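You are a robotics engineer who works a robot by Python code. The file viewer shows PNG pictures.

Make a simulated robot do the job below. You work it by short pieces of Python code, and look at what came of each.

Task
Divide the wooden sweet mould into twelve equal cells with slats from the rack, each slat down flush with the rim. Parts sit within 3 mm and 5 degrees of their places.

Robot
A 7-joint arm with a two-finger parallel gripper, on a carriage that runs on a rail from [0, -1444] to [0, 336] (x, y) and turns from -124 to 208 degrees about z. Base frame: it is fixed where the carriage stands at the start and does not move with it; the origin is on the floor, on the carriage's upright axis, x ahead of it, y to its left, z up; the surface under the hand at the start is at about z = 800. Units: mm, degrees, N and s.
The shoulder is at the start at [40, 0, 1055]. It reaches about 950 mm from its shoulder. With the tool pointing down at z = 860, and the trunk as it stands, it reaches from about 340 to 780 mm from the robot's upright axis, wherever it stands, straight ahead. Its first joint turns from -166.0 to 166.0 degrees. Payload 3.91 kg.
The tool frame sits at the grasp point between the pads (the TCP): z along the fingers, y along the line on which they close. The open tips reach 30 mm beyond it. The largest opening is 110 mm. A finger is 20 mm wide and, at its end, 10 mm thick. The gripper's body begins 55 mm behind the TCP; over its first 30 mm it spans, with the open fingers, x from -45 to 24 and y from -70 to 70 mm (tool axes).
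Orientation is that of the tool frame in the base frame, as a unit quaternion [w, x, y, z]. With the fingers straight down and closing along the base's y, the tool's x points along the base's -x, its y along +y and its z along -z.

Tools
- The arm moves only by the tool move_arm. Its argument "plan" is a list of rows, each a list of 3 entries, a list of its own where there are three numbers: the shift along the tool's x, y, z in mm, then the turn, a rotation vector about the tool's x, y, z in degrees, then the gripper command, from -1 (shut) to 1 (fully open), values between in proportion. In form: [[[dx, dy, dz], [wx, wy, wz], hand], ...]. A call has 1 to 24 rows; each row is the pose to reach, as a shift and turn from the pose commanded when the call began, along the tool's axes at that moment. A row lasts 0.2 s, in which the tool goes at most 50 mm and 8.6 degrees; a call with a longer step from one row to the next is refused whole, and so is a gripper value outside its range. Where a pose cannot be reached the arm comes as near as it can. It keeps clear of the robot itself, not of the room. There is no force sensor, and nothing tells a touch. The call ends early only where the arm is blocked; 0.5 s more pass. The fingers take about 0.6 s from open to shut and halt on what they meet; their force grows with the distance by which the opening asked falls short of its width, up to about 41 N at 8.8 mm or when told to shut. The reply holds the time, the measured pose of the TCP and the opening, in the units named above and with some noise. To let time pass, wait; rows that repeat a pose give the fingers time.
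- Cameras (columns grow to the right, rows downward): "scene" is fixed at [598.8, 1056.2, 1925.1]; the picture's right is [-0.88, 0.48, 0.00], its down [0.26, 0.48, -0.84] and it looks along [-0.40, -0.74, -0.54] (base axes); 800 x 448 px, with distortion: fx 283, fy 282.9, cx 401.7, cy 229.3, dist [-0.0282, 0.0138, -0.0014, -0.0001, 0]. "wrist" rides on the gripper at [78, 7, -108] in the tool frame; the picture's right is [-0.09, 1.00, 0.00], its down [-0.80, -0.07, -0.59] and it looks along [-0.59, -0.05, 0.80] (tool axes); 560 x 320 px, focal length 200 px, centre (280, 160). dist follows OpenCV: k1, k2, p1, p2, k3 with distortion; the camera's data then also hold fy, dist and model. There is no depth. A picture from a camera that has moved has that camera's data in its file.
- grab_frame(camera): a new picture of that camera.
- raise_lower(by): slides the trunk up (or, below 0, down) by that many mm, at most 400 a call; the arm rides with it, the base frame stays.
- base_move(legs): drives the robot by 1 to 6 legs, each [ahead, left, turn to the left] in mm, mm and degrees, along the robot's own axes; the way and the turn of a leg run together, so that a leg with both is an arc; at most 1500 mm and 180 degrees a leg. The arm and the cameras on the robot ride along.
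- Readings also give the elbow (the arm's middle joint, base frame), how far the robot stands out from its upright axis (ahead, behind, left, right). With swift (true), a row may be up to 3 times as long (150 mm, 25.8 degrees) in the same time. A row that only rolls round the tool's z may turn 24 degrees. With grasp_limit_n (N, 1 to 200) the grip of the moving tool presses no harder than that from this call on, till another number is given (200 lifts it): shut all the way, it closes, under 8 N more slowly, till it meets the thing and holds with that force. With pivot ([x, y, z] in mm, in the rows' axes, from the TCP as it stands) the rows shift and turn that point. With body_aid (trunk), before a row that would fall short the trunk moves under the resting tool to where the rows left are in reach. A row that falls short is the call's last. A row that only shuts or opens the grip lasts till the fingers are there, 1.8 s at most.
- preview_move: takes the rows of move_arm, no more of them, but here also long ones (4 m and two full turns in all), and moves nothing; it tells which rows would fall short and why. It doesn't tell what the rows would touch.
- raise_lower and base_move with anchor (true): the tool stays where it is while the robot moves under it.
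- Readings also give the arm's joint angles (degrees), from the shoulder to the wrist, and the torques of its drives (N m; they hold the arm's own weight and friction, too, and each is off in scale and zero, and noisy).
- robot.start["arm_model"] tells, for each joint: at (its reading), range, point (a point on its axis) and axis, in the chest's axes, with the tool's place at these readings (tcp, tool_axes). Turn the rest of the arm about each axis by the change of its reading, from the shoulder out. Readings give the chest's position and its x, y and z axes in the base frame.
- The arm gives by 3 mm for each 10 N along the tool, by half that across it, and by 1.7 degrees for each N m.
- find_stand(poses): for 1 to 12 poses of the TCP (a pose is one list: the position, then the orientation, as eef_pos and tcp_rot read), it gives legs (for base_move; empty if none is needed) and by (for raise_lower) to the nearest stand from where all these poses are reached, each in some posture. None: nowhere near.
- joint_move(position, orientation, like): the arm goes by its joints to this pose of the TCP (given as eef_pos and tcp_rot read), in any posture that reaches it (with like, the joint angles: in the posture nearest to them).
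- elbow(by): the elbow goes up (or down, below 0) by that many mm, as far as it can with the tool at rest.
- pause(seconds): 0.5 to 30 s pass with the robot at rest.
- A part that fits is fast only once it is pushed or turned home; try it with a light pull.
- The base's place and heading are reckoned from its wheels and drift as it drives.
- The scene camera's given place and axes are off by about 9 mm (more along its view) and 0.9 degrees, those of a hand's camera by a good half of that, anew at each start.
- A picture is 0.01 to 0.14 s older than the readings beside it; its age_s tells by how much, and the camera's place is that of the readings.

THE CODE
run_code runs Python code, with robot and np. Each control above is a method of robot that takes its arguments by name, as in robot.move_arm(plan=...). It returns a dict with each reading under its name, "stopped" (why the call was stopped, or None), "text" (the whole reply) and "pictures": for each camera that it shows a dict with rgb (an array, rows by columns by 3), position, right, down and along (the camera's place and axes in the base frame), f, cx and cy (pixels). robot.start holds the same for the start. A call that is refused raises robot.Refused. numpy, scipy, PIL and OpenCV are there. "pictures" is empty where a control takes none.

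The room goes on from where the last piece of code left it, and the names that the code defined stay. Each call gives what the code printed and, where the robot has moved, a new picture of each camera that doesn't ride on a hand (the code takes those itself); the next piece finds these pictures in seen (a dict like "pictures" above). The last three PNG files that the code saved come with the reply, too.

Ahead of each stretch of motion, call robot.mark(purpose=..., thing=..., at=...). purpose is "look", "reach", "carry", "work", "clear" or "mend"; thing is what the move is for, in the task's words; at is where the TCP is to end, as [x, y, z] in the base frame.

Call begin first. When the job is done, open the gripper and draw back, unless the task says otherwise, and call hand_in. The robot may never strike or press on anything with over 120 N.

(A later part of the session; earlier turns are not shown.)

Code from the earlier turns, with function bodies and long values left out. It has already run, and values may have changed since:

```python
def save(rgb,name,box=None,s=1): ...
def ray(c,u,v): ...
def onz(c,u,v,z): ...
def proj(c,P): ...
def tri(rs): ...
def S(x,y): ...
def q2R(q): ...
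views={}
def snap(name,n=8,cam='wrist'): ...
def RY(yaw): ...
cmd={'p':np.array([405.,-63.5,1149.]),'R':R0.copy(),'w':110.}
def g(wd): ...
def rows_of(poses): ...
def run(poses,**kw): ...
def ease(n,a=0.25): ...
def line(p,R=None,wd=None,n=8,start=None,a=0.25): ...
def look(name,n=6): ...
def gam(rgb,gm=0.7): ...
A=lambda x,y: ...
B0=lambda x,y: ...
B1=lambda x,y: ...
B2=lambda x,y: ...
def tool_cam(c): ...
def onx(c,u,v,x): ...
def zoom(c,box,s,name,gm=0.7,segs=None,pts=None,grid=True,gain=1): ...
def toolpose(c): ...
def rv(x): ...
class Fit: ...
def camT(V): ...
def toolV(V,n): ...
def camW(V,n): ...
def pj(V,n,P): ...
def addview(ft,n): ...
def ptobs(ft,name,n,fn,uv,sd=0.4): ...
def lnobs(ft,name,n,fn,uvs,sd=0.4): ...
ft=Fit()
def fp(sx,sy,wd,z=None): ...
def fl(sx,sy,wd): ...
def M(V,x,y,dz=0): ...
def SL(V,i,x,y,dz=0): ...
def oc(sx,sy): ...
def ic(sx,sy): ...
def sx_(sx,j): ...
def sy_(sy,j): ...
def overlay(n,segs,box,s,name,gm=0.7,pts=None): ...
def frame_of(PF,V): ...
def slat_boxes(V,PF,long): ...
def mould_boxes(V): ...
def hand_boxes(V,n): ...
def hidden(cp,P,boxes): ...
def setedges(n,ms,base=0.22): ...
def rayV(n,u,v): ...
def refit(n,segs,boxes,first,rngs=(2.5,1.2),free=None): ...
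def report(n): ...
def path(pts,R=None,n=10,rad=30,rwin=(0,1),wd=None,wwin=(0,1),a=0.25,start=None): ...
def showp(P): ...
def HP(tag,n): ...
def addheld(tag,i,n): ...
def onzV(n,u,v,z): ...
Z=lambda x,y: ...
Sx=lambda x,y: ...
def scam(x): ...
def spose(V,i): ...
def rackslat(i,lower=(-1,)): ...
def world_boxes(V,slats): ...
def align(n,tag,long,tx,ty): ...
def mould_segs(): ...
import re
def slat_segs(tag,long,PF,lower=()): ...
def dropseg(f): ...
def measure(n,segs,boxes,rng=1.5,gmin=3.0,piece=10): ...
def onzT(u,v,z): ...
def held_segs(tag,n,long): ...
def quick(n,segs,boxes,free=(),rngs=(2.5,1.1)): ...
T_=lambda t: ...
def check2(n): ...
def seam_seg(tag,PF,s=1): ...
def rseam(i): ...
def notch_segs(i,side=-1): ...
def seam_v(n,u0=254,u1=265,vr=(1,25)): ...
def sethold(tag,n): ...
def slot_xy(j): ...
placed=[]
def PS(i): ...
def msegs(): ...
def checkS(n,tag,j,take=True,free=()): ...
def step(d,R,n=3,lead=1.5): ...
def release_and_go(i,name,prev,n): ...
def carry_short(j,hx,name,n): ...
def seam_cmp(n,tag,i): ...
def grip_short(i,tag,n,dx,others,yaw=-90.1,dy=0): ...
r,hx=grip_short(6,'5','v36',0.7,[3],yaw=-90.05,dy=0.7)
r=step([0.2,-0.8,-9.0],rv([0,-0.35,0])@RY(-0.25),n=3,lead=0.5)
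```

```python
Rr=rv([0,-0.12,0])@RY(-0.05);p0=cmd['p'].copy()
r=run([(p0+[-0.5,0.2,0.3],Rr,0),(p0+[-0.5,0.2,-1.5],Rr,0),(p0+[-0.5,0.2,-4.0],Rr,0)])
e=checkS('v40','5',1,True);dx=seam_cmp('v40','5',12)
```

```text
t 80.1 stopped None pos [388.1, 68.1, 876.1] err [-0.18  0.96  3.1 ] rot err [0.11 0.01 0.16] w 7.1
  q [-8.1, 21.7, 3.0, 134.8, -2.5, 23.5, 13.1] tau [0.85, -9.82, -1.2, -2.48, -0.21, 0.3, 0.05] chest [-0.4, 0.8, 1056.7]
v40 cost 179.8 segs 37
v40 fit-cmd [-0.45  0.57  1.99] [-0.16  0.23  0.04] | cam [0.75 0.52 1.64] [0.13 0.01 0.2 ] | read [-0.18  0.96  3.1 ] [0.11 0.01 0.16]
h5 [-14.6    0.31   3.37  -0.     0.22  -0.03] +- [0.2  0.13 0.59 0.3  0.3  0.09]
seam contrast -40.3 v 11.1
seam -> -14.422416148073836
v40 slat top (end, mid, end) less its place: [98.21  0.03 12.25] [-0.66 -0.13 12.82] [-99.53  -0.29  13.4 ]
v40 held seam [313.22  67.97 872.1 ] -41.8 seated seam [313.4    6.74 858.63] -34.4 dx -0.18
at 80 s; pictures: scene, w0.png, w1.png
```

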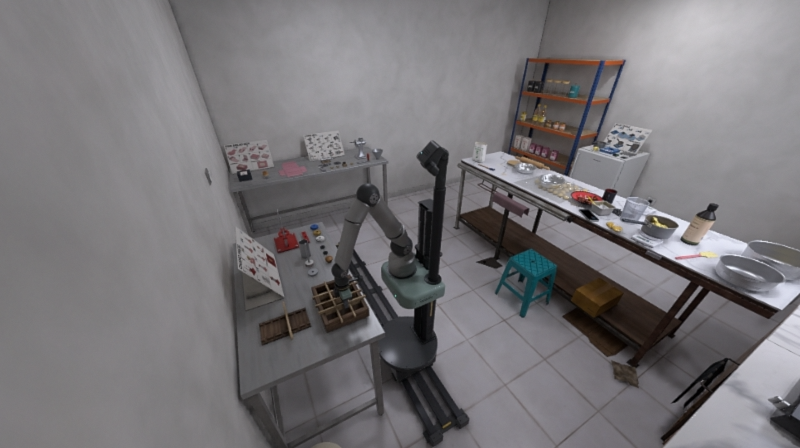

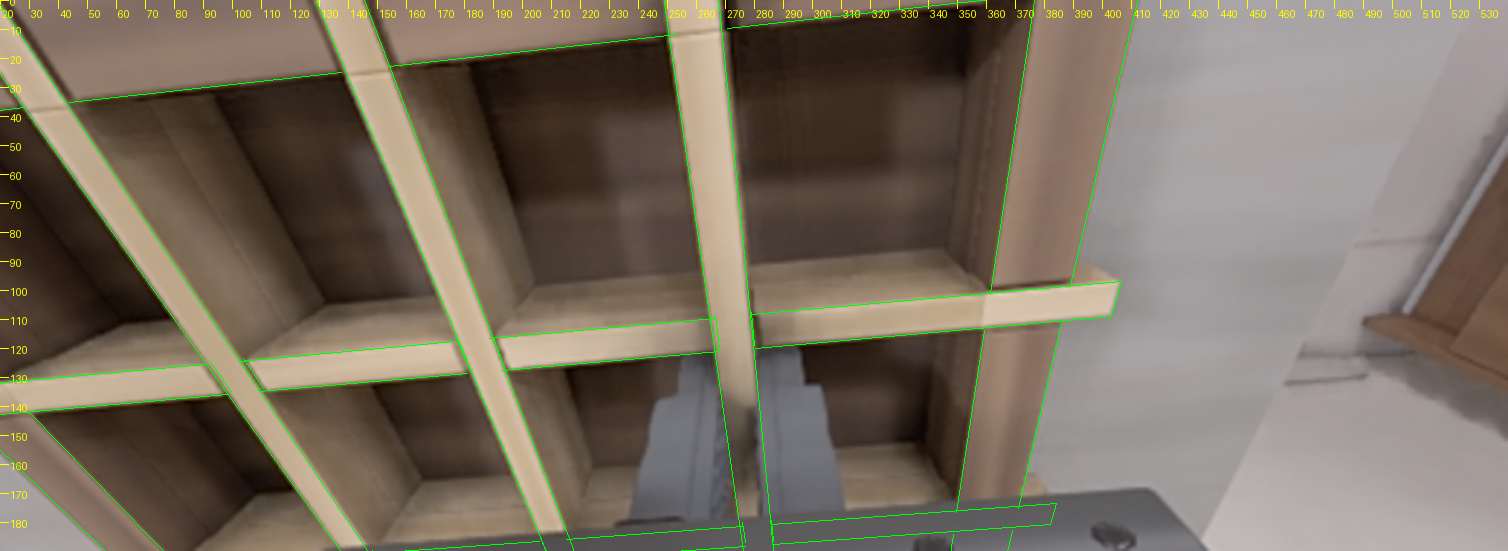

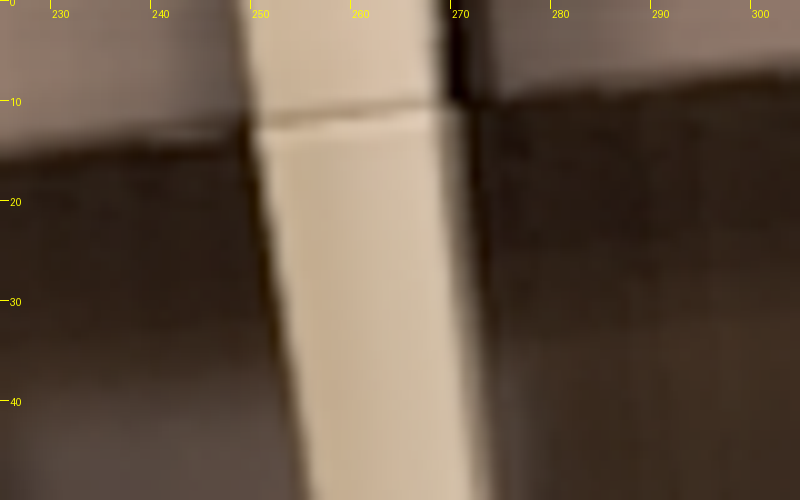

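```python
keepv={k:ft.val[k].copy() for k in['m','s9','s10','s11','s12']}
for n_ in['v38','v39','v40']:
    for k in keepv: ft.val[k]=keepv[k].copy()
    e=checkS(n_,'5',1,False,['s9','s10','s11','s12'])
    V=ft.val;V.pop('_c',None)
    if n_=='v40':
      for nm,f,gt in views[n_]['ms']:
        a,b=pj(V,n_,np.array(f(V)));d=(b-a)/np.linalg.norm(b-a);x_=((gt[:,:2]-a)@np.array([-d[1],d[0]]));print(nm,x_[0].round(2),x_[-1].round(2),end='; ')
zoom(views['v40'],(0,0,430,190),3.6,'w1.png');zoom(views['v38'],(0,0,430,190),3.6,'w2.png')
s=snap('s8',8,'scene');zoom(s,(295,268,380,345),11,'w0.png',gain=1.5,gm=0.8);
```

```text
v38 cost 68.6 segs 38
v38 fit-cmd [-0.67  1.03  0.33] [0.03 0.26 0.23] | cam [-0.86  0.41  0.69] [0.08 0.35 0.19] | read [ 0.72  0.76 -0.5 ] [0.11 0.31 0.2 ]
h5 [-14.6    0.3    3.37  -0.     0.2    0.01] +- [0.2  0.13 0.59 0.3  0.3  0.09]
s9 [435.64   5.64  -0.15 858.64  -0.  ] +- [0.43 0.83 0.18 0.55 1.5 ]
s10 [369.9    5.95  -0.01 859.05  -0.  ] +- [0.08 0.14 0.04 0.21 1.5 ]
s11 [402.5  -55.17  89.88 859.7    0.  ] +- [1.   0.56 0.09 0.59 1.5 ]
s12 [402.6    6.45  89.79 858.6    0.  ] +- [1.   0.37 0.07 0.71 1.5 ]
seam contrast -40.5 v 11.1
seam -> -14.422444755720505
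v38 slat top (end, mid, end) less its place: [98.29  1.1  23.73] [-0.58  0.94 24.18] [-99.45   0.78  24.64]
v39 cost 41.5 segs 36
v39 fit-cmd [-0.63  0.87  1.76] [-0.31 -0.21 -0.13] | cam [-0.08  1.97  2.02] [-0.2  -0.15 -0.13] | read [-0.28  0.56  2.1 ] [-0.23 -0.22 -0.09]
h5 [-14.6    0.3    3.37  -0.     0.22  -0.04] +- [0.2  0.13 0.59 0.3  0.3  0.09]
s9 [435.73   5.79  -0.13 858.72  -0.  ] +- [0.43 0.83 0.17 0.53 1.5 ]
s10 [370.05   5.96   0.08 858.64  -0.  ] +- [0.12 0.15 0.04 0.3  1.5 ]
s11 [402.5  -55.16  89.91 859.43  -0.  ] +- [1.   0.56 0.09 0.55 1.5 ]
s12 [402.6    6.58  89.84 858.38   0.  ] +- [1.   0.38 0.07 0.69 1.5 ]
seam contrast -40.7 v 11.1
seam -> -14.422464517288432
v39 slat top (end, mid, end) less its place: [98.57 -0.61 17.36] [-0.3  -0.14 16.77] [-99.17   0.32  16.18]
v40 cost 44.9 segs 37
v40 fit-cmd [-0.78  0.32  2.2 ] [ 0.02 -0.04  0.18] | cam [0.75 0.52 1.64] [0.13 0.01 0.2 ] | read [-0.18  0.96  3.1 ] [0.11 0.01 0.16]
h5 [-14.6    0.31   3.37  -0.     0.22  -0.03] +- [0.2  0.13 0.59 0.3  0.3  0.09]
s9 [435.68   5.75  -0.13 858.95   0.  ] +- [0.43 0.83 0.17 0.51 1.5 ]
s10 [369.84   5.3    0.13 858.86   0.  ] +- [0.09 0.13 0.04 0.22 1.5 ]
s11 [402.5  -55.33  89.88 859.3    0.  ] +- [1.   0.53 0.09 0.51 1.5 ]
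s12 [402.6    5.93  89.94 858.21   0.  ] +- [1.   0.37 0.07 0.65 1.5 ]
seam contrast -40.3 v 11.1
seam -> -14.422433965225053
v40 slat top (end, mid, end) less its place: [97.9   0.05 13.01] [-0.98 -0.34 13.11] [-99.85  -0.74  13.21]
mx-110 0.09 0.08; mx-111 -0.62 -0.04; mx-112 -0.45 0.03; mx-113 -0.38 0.11; my-101 0.19 0.18; my-110 -0.08 -0.19; my-111 -0.19 -0.1; my100 -0.21 -0.22; my101 -0.12 -0.02; my110 0.12 0.11; my111 0.2 0.2; s9t-10 -0.09 -0.09; s9e-1 0.12 0.12; s9t10 0.31 0.31; s10t-10 -0.18 0.02; s10t-11 0.12 0.12; s10t-12 0.22 0.22; s10t-13 0.02 0.12; s10n-1-1 0.34 0.34; s10n0-1 -0.69 -0.69; s10t10 -0.92 0.08; s10t11 -0.12 -0.02; s10t12 -0.02 -0.41; s10t13 -0.21 -0.51; s10e1 -0.24 -0.24; s10n01 0.03 0.03; s10n11 0.45 0.45; s11t-11 0.13 0.12; s11t-12 0.22 0.07; s11t11 0.14 0.03; s11t12 0.12 0.08; s12t-11 -0.0 0.17; s12t-12 0.17 0.21; s12t11 0.01 -0.11; s12t12 -0.02 0.04; h5t-11 0.01 0.01; h5t-12 0.2 0.09;
at 80 s; pictures: w1.png, w2.png, w0.png
```

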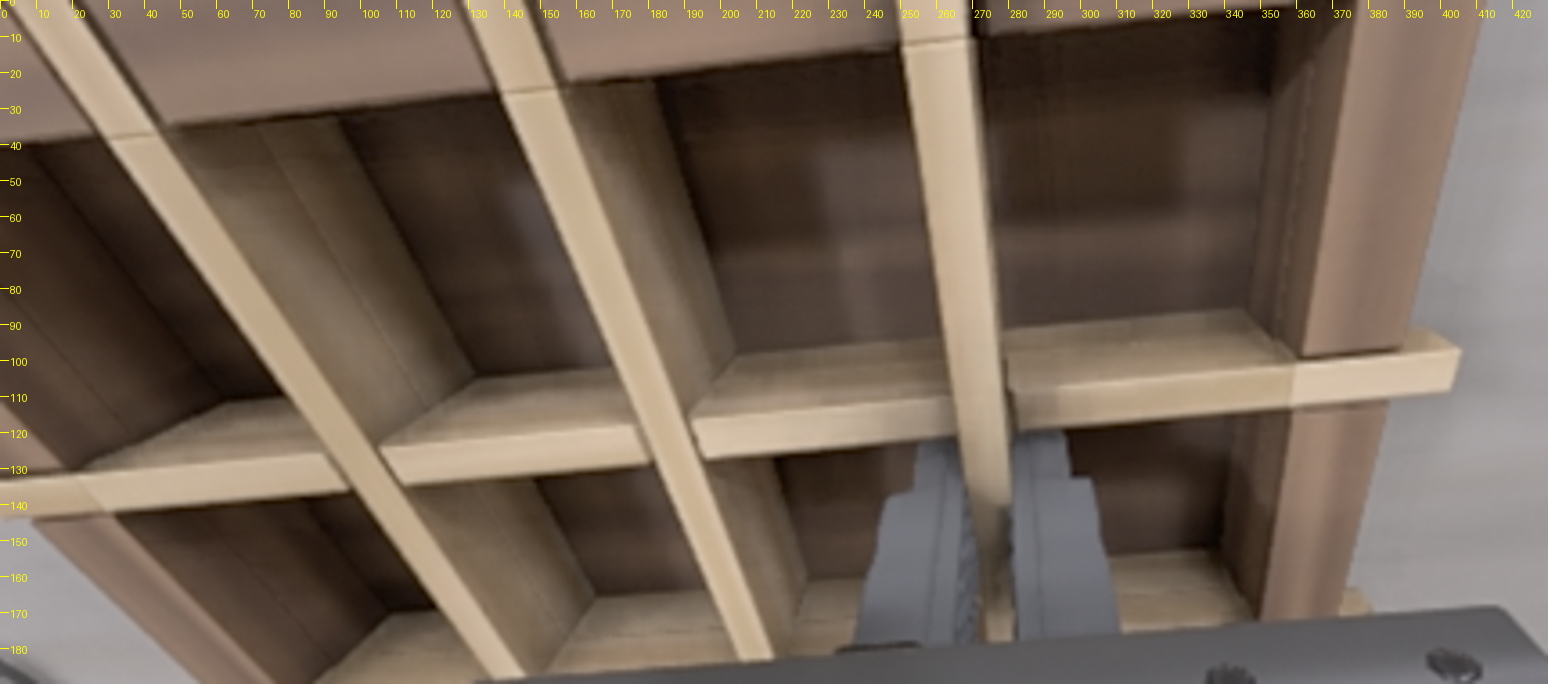

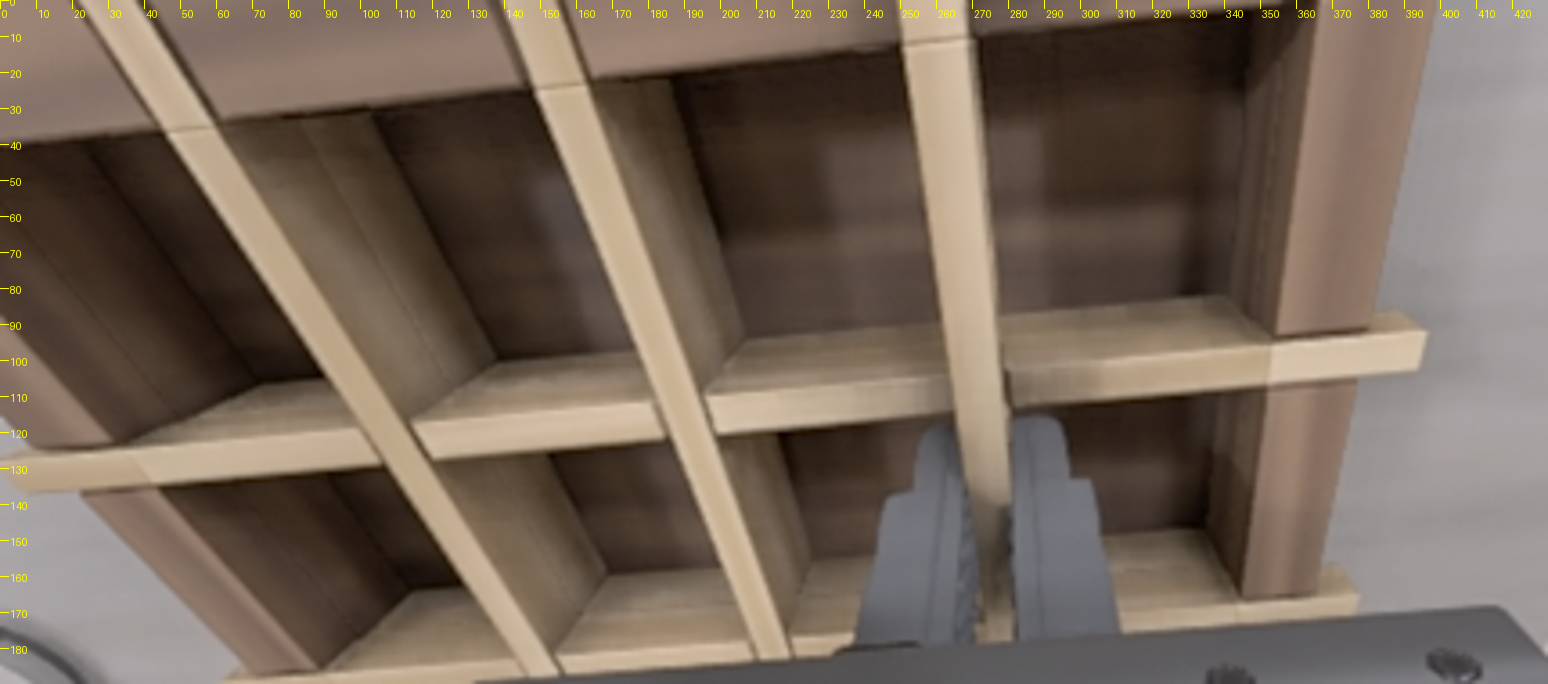

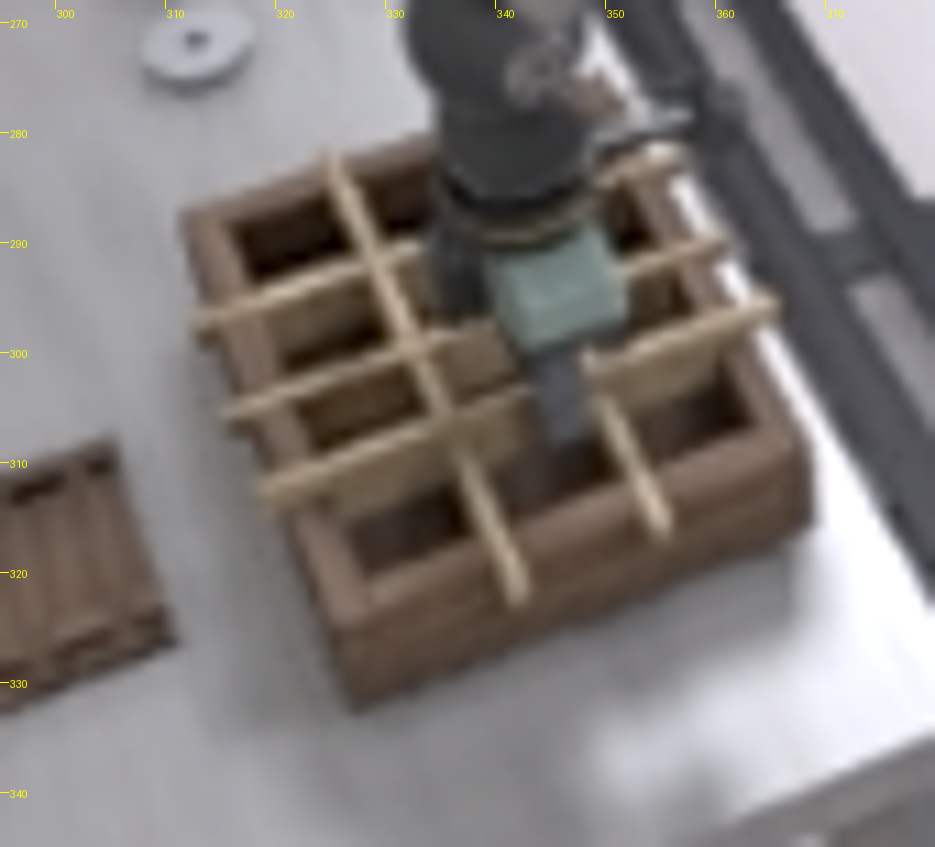

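```python
r=step([0.5,0.75,-11.2],rv([0,-0.12,0])@RY(-0.2),n=4,lead=0.0)
e=checkS('v41','5',1,True,['s9','s10','s11','s12']);dx=seam_cmp('v41','5',12)
```

```text
t 81.4 stopped None pos [388.4, 66.6, 863.1] err [-0.38 -1.29  1.3 ] rot err [-0.11 -0.11 -0.03] w 7.1
  q [-9.0, 23.6, 2.3, 134.8, -3.0, 21.3, 14.2] tau [-0.12, -13.95, -0.36, -3.92, 0.01, -0.03, 0.24] chest [-0.1, 0.6, 1056.6]
v41 cost 54.4 segs 35
v41 fit-cmd [-0.52  0.19  0.76] [-0.13 -0.25 -0.06] | cam [0.96 0.74 0.51] [-0.17 -0.23 -0.07] | read [-0.38 -1.29  1.3 ] [-0.11 -0.11 -0.03]
h5 [-14.6    0.32   3.37  -0.     0.25  -0.11] +- [0.2  0.13 0.59 0.3  0.3  0.1 ]
s9 [435.61   5.65  -0.16 858.83  -0.  ] +- [0.44 0.85 0.18 0.48 1.5 ]
s10 [369.85   5.61   0.01 859.01   0.  ] +- [0.09 0.13 0.04 0.22 1.5 ]
s11 [402.5  -55.33  89.84 859.34  -0.  ] +- [1.   0.54 0.11 0.47 1.5 ]
s12 [402.6    6.18  89.96 858.45  -0.  ] +- [1.   0.37 0.08 0.59 1.5 ]
seam contrast -39.4 v 11.1
seam -> -14.422361359012967
v41 slat top (end, mid, end) less its place: [98.67  0.04  0.73] [-0.2   0.18  0.52] [-99.07   0.33   0.31]
v41 held seam [313.73  68.56 859.1 ] -40.7 seated seam [313.25   6.24 858.45] -38.8 dx 0.48
at 81 s; pictures: scene, w0.png, w1.png
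```

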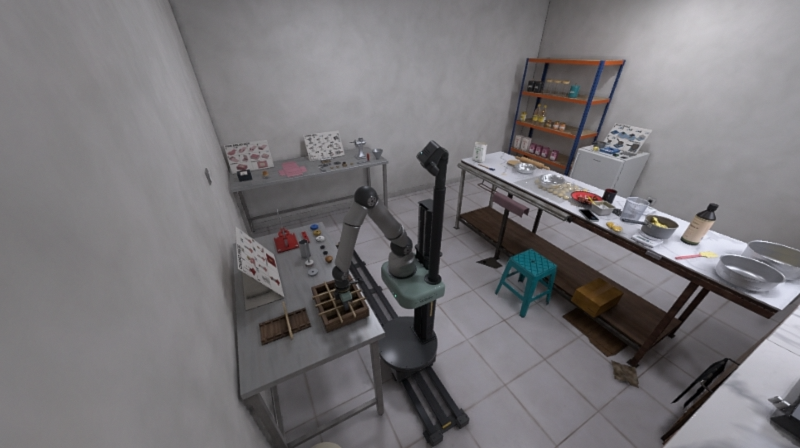

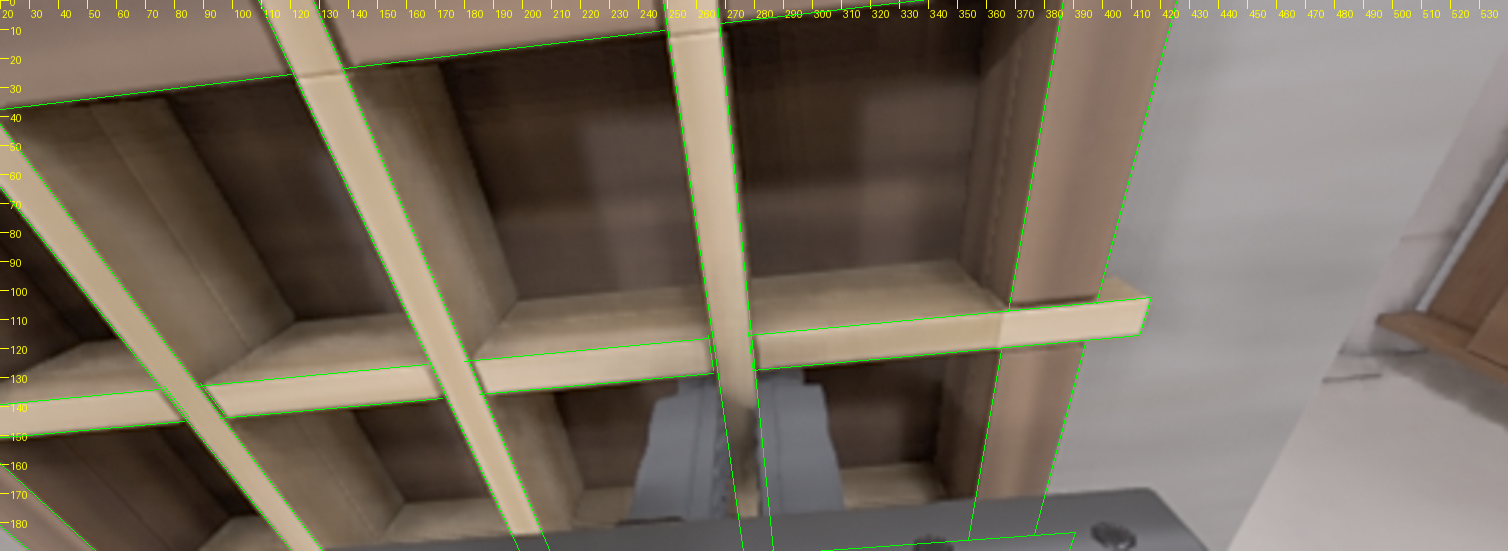

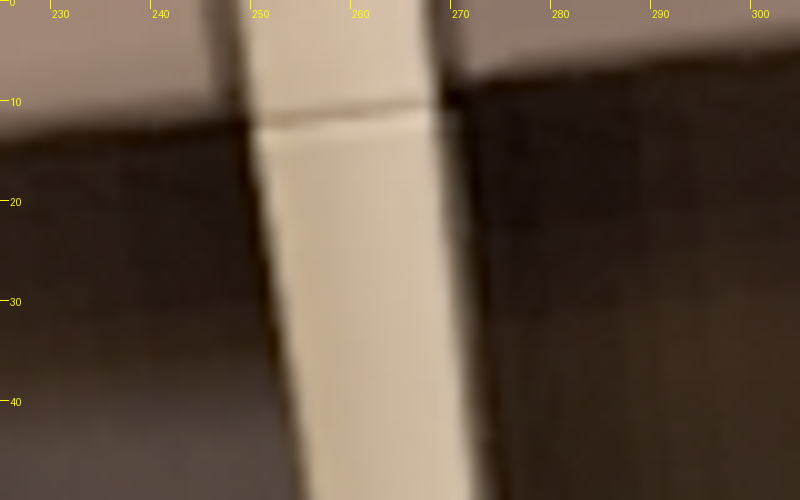

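```python
robot.mark(purpose='clear',thing='third short slat',at=[360,10,1050])
p0=cmd['p'].copy();Ra=cmd['R']
P=[(p0,Ra,22)]+path([[p0[0],p0[1],945],[360,10,1050]],RY(0),n=9,rad=35,wd=110,wwin=(.45,1),start=(p0,Ra,22),a=0.3)
r=run(P)
c=look('v42',10);addview(ft,'v42');ft.pr['pose_v42']=(np.zeros(6),np.array([.7,.7,.7,.1,.1,.1]))
ft.par('s13',[402.7,68.2,89.93,858.8,0],[1,.6,.2,1.5,1.5]);placed.append(13)
for i in(9,10,11,12,13):
    v_=ft.val['s%d'%i].copy();ft.par('s%d'%i,v_,[3,3,1,4,1.5])
S_=msegs()+sum([rackslat(i,()) for i in[9,10]+placed],[])+rackslat(3)
quick('v42',S_,lambda V:world_boxes(V,[3,9,10]+placed),['s9','s10','s11','s12','s13'],rngs=(2,1.2,1.0))
ft.show(['m','s9','s10','s11','s12','s13'])
zoom(c,(130,0,440,190),4.8,'w0.png')
overlay('v42',S_,(130,0,440,190),4.8,'w1.png')
s=snap('s9',10,'scene');zoom(s,(220,200,400,370),6,'s0.png',gain=1.5,gm=0.8);
```

```text
t 84.1 stopped None pos [357.9, 9.5, 1049.7] err [-2.1 -0.5 -0.3] rot err [ 0.11 -0.23 -0.11] w 109.7
  q [-2.1, -5.0, -0.5, 131.1, 0.2, 53.6, 1.7] tau [-0.4, -6.48, 0.14, -7.26, -0.01, 0.08, 0.11] chest [-0.4, 0.6, 1056.6]
v42 cost 160.8 segs 77
v42 fit-cmd [-1.27 -0.21  0.23] [ 0.14 -0.29 -0.22] | cam [-1.78 -0.07  0.96] [ 0.19 -0.35 -0.32] | read [-2.1 -0.5 -0.3] [ 0.11 -0.23 -0.11]
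m [403.01   6.19  -0.07 858.76] +- [0.24 0.32 0.08 0.68]
s9 [434.28   6.94  -0.06 862.86  -0.  ] +- [0.68 0.27 0.11 1.34 1.5 ]
s10 [370.21   4.49  -0.03 861.44  -0.  ] +- [0.24 0.22 0.06 0.75 1.5 ]
s11 [403.58 -55.96  89.92 858.8    0.  ] +- [0.36 0.28 0.08 1.01 1.5 ]
s12 [403.35   6.34  89.99 859.84  -0.  ] +- [0.32 0.15 0.08 0.89 1.5 ]
s13 [404.02  68.05  89.78 858.49   0.  ] +- [0.29 0.21 0.08 0.94 1.5 ]
at 84 s; pictures: scene, w0.png, w1.png, s0.png
```

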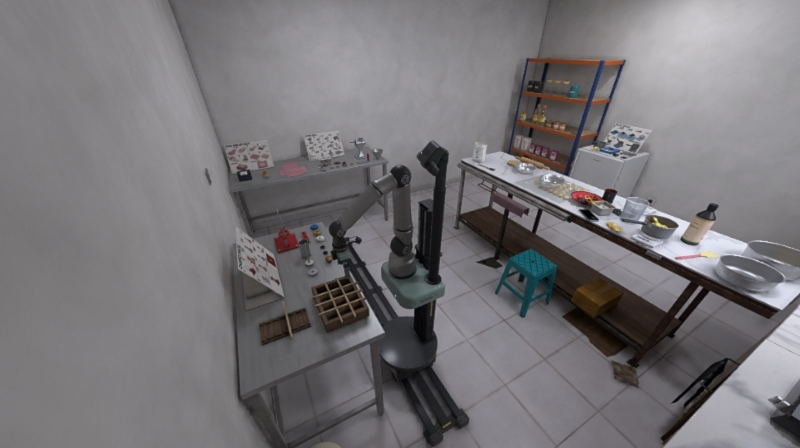

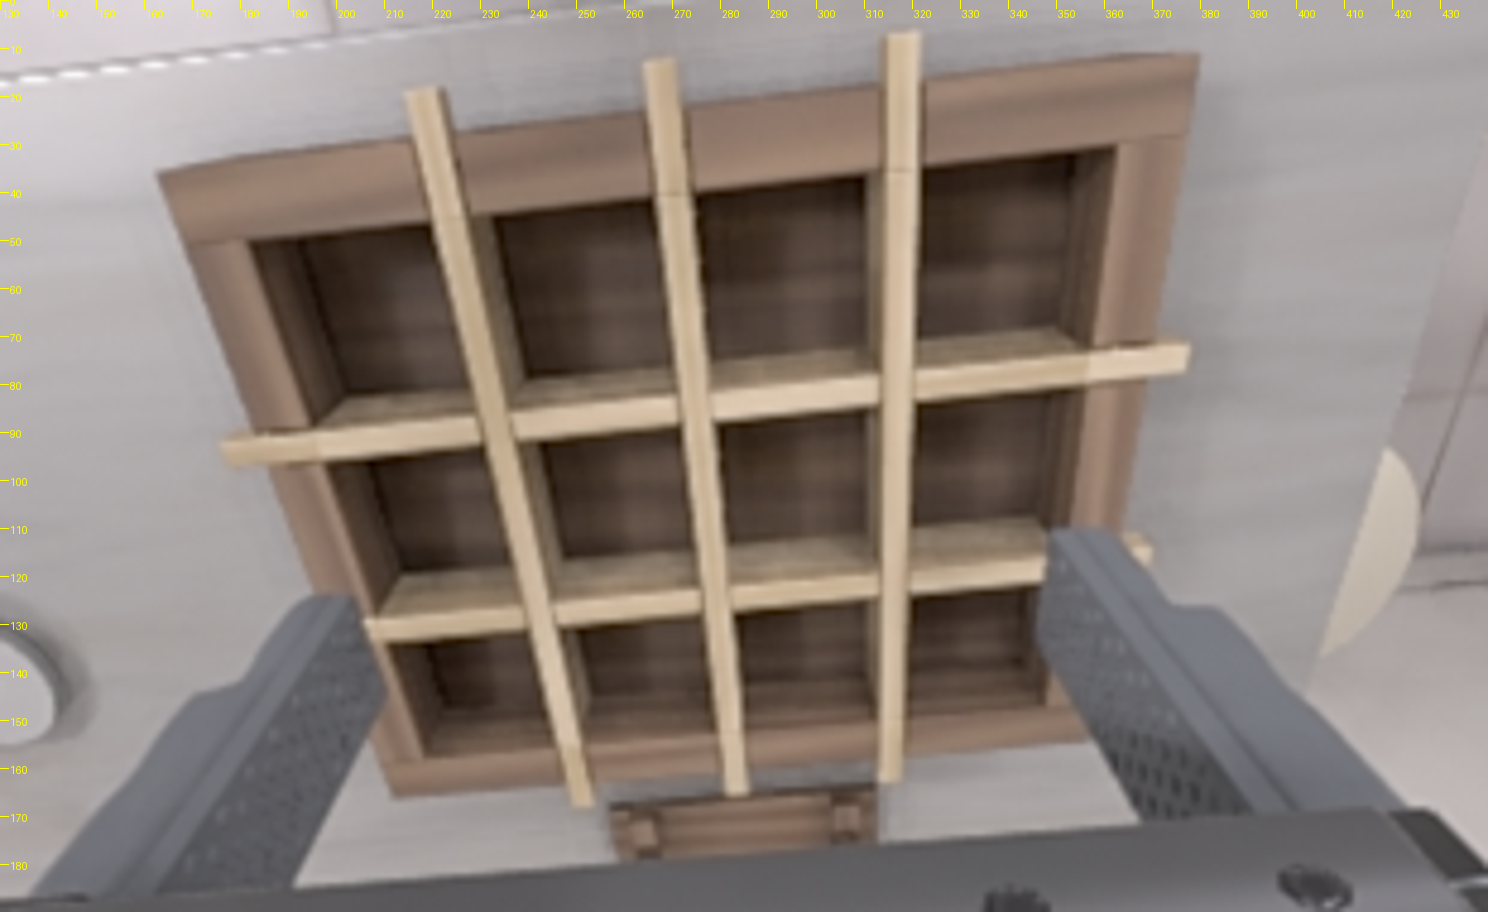

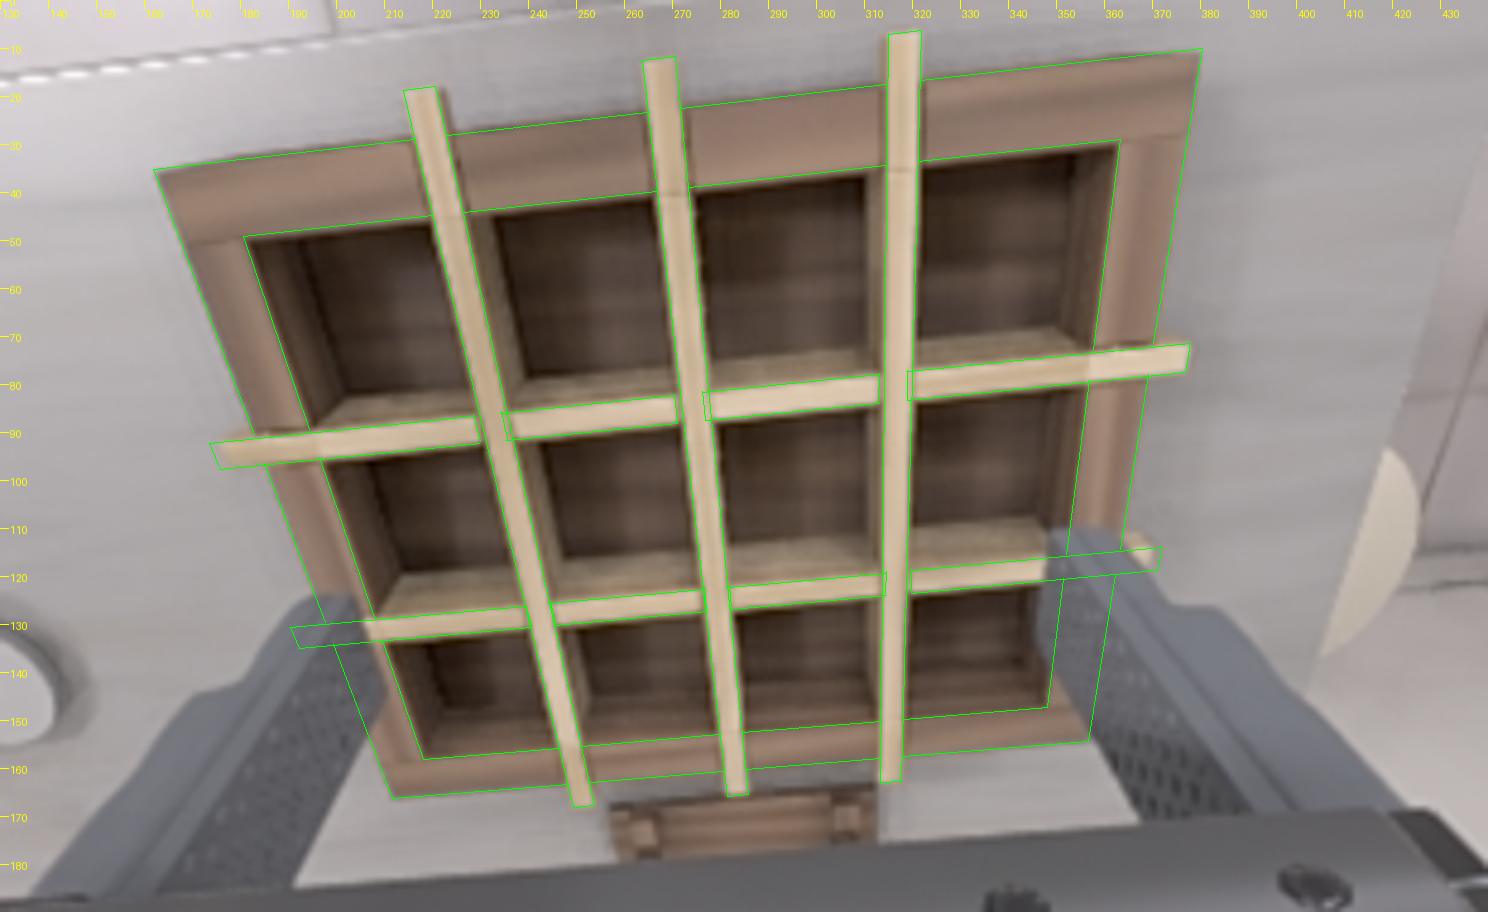

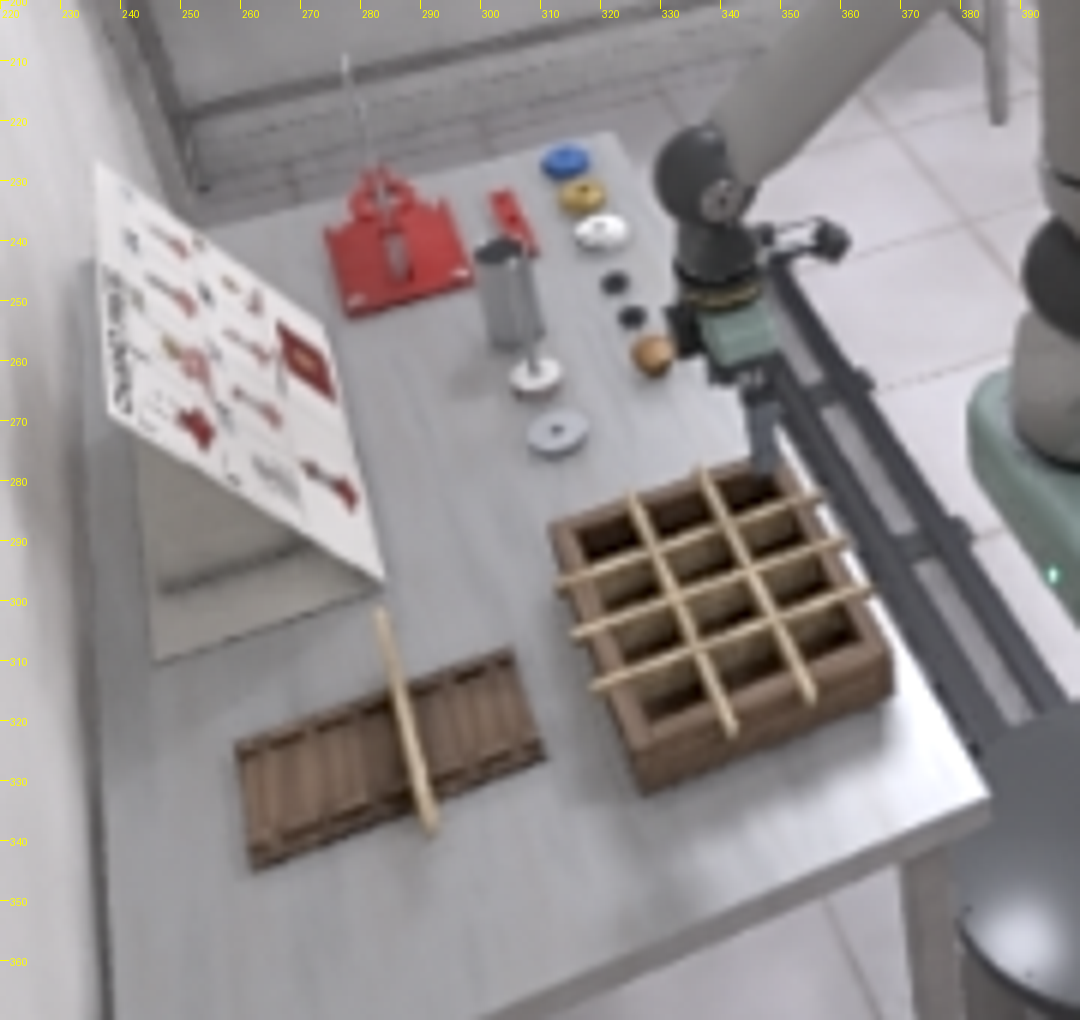

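```python
for i,v_ in{9:[435.6,5.7,-0.1,858.8,0],10:[369.9,5.7,0,858.8,0],11:[402.6,-55.7,89.9,858.8,0],12:[402.6,6.2,89.9,858.8,0],13:[402.7,68.2,89.9,858.8,0]}.items(): ft.par('s%d'%i,v_,[3,3,1,5,1.5])
ft.pr['pose_v42']=(np.zeros(6),np.array([1.5,1.5,1.5,.2,.2,.2]))
S_=msegs()+[s for i in[9,10]+placed for s in rackslat(i,()) if not re.match(r's\d+n',s[0])]
quick('v42',S_,lambda V:world_boxes(V,[3,9,10]+placed),['s9','s10','s11','s12','s13'],rngs=(1.3,1.0,0.9))
V=ft.val
for i,tx,ty in[(9,V['md'][3]/2,0),(10,-V['md'][3]/2,0),(11,0,-V['md'][4]),(12,0,0),(13,0,V['md'][4])]:
    print(i,'offset from place',SL(V,i,0,0)-M(V,tx,ty),'yaw',round((V['s%d'%i][2]-V['m'][2]+45)%90-45,2),'sd z',ft.sd['s%d'%i][3].round(2))
overlay('v42',S_,(150,0,400,180),6,'w1.png');
```

```text
v42 cost 156.1 segs 68
v42 fit-cmd [-1.13 -0.04  0.25] [ 0.1  -0.25 -0.24] | cam [-1.78 -0.07  0.96] [ 0.19 -0.35 -0.32] | read [-2.1 -0.5 -0.3] [ 0.11 -0.23 -0.11]
9 offset from place [-2.61 -0.45  6.24] yaw 0.02 sd z 3.94
10 offset from place [ 0.9  -0.42 -0.3 ] yaw 0.05 sd z 0.87
11 offset from place [ 0.72 -0.16  0.19] yaw -0.02 sd z 1.03
12 offset from place [0.36 0.17 1.03] yaw 0.05 sd z 0.91
13 offset from place [ 0.97 -0.09 -0.22] yaw -0.17 sd z 0.96
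at 84 s; pictures: w1.png
```

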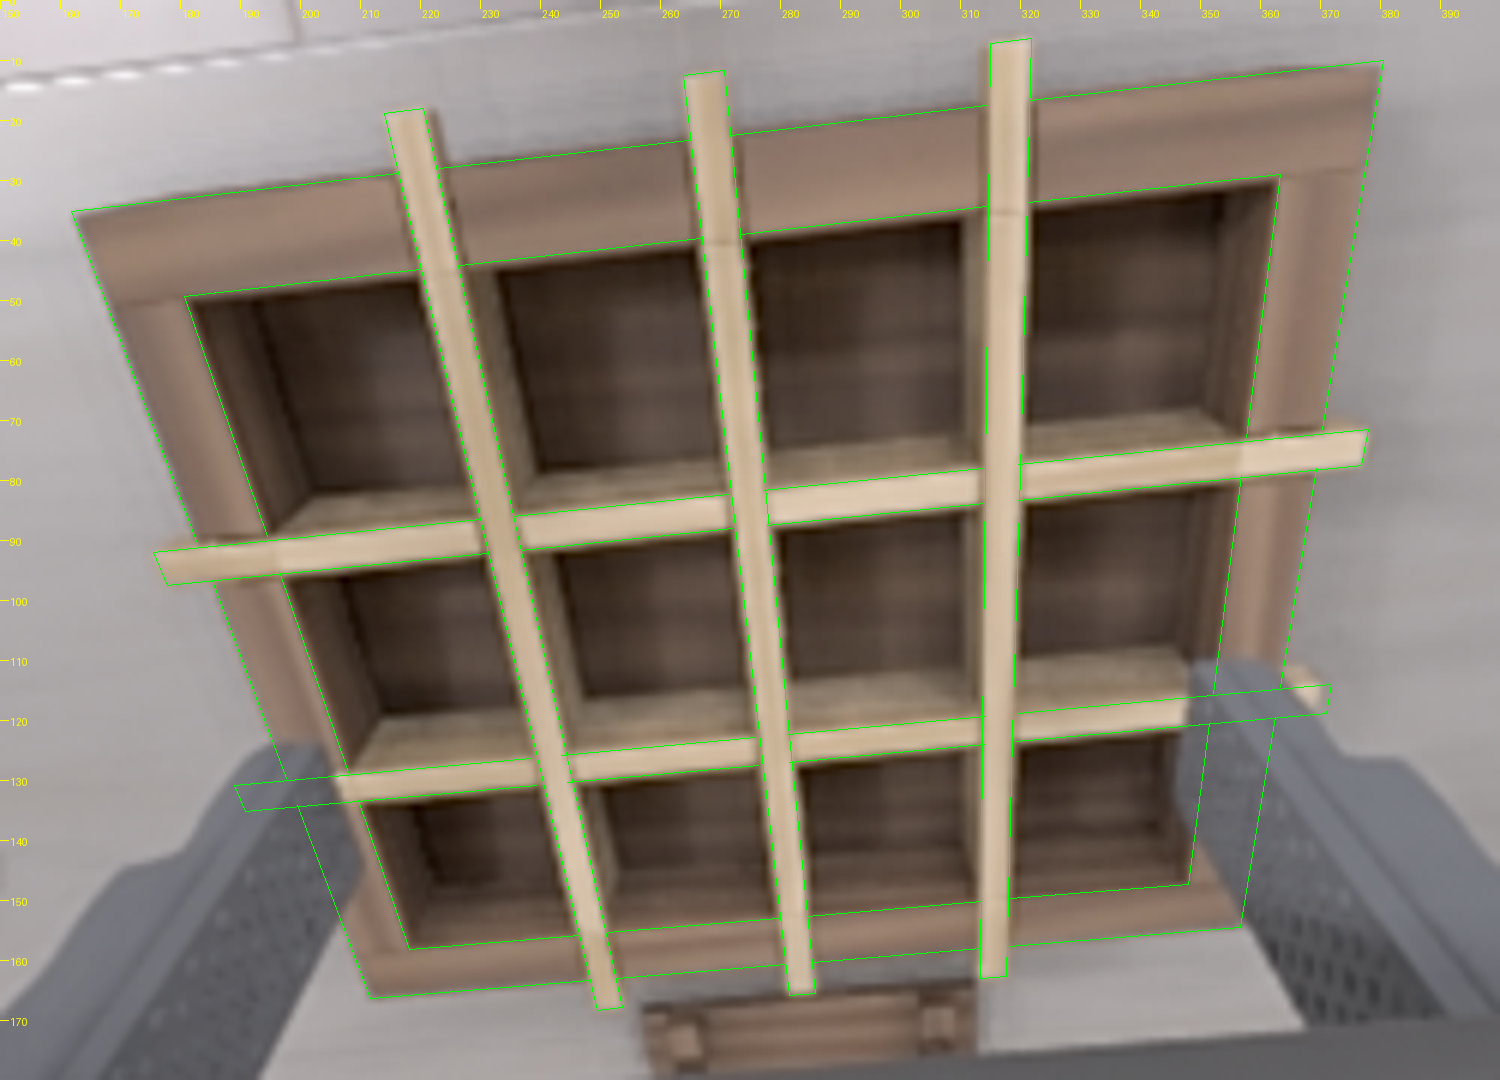

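Request:
hand_in()

```text
Handed in.
```

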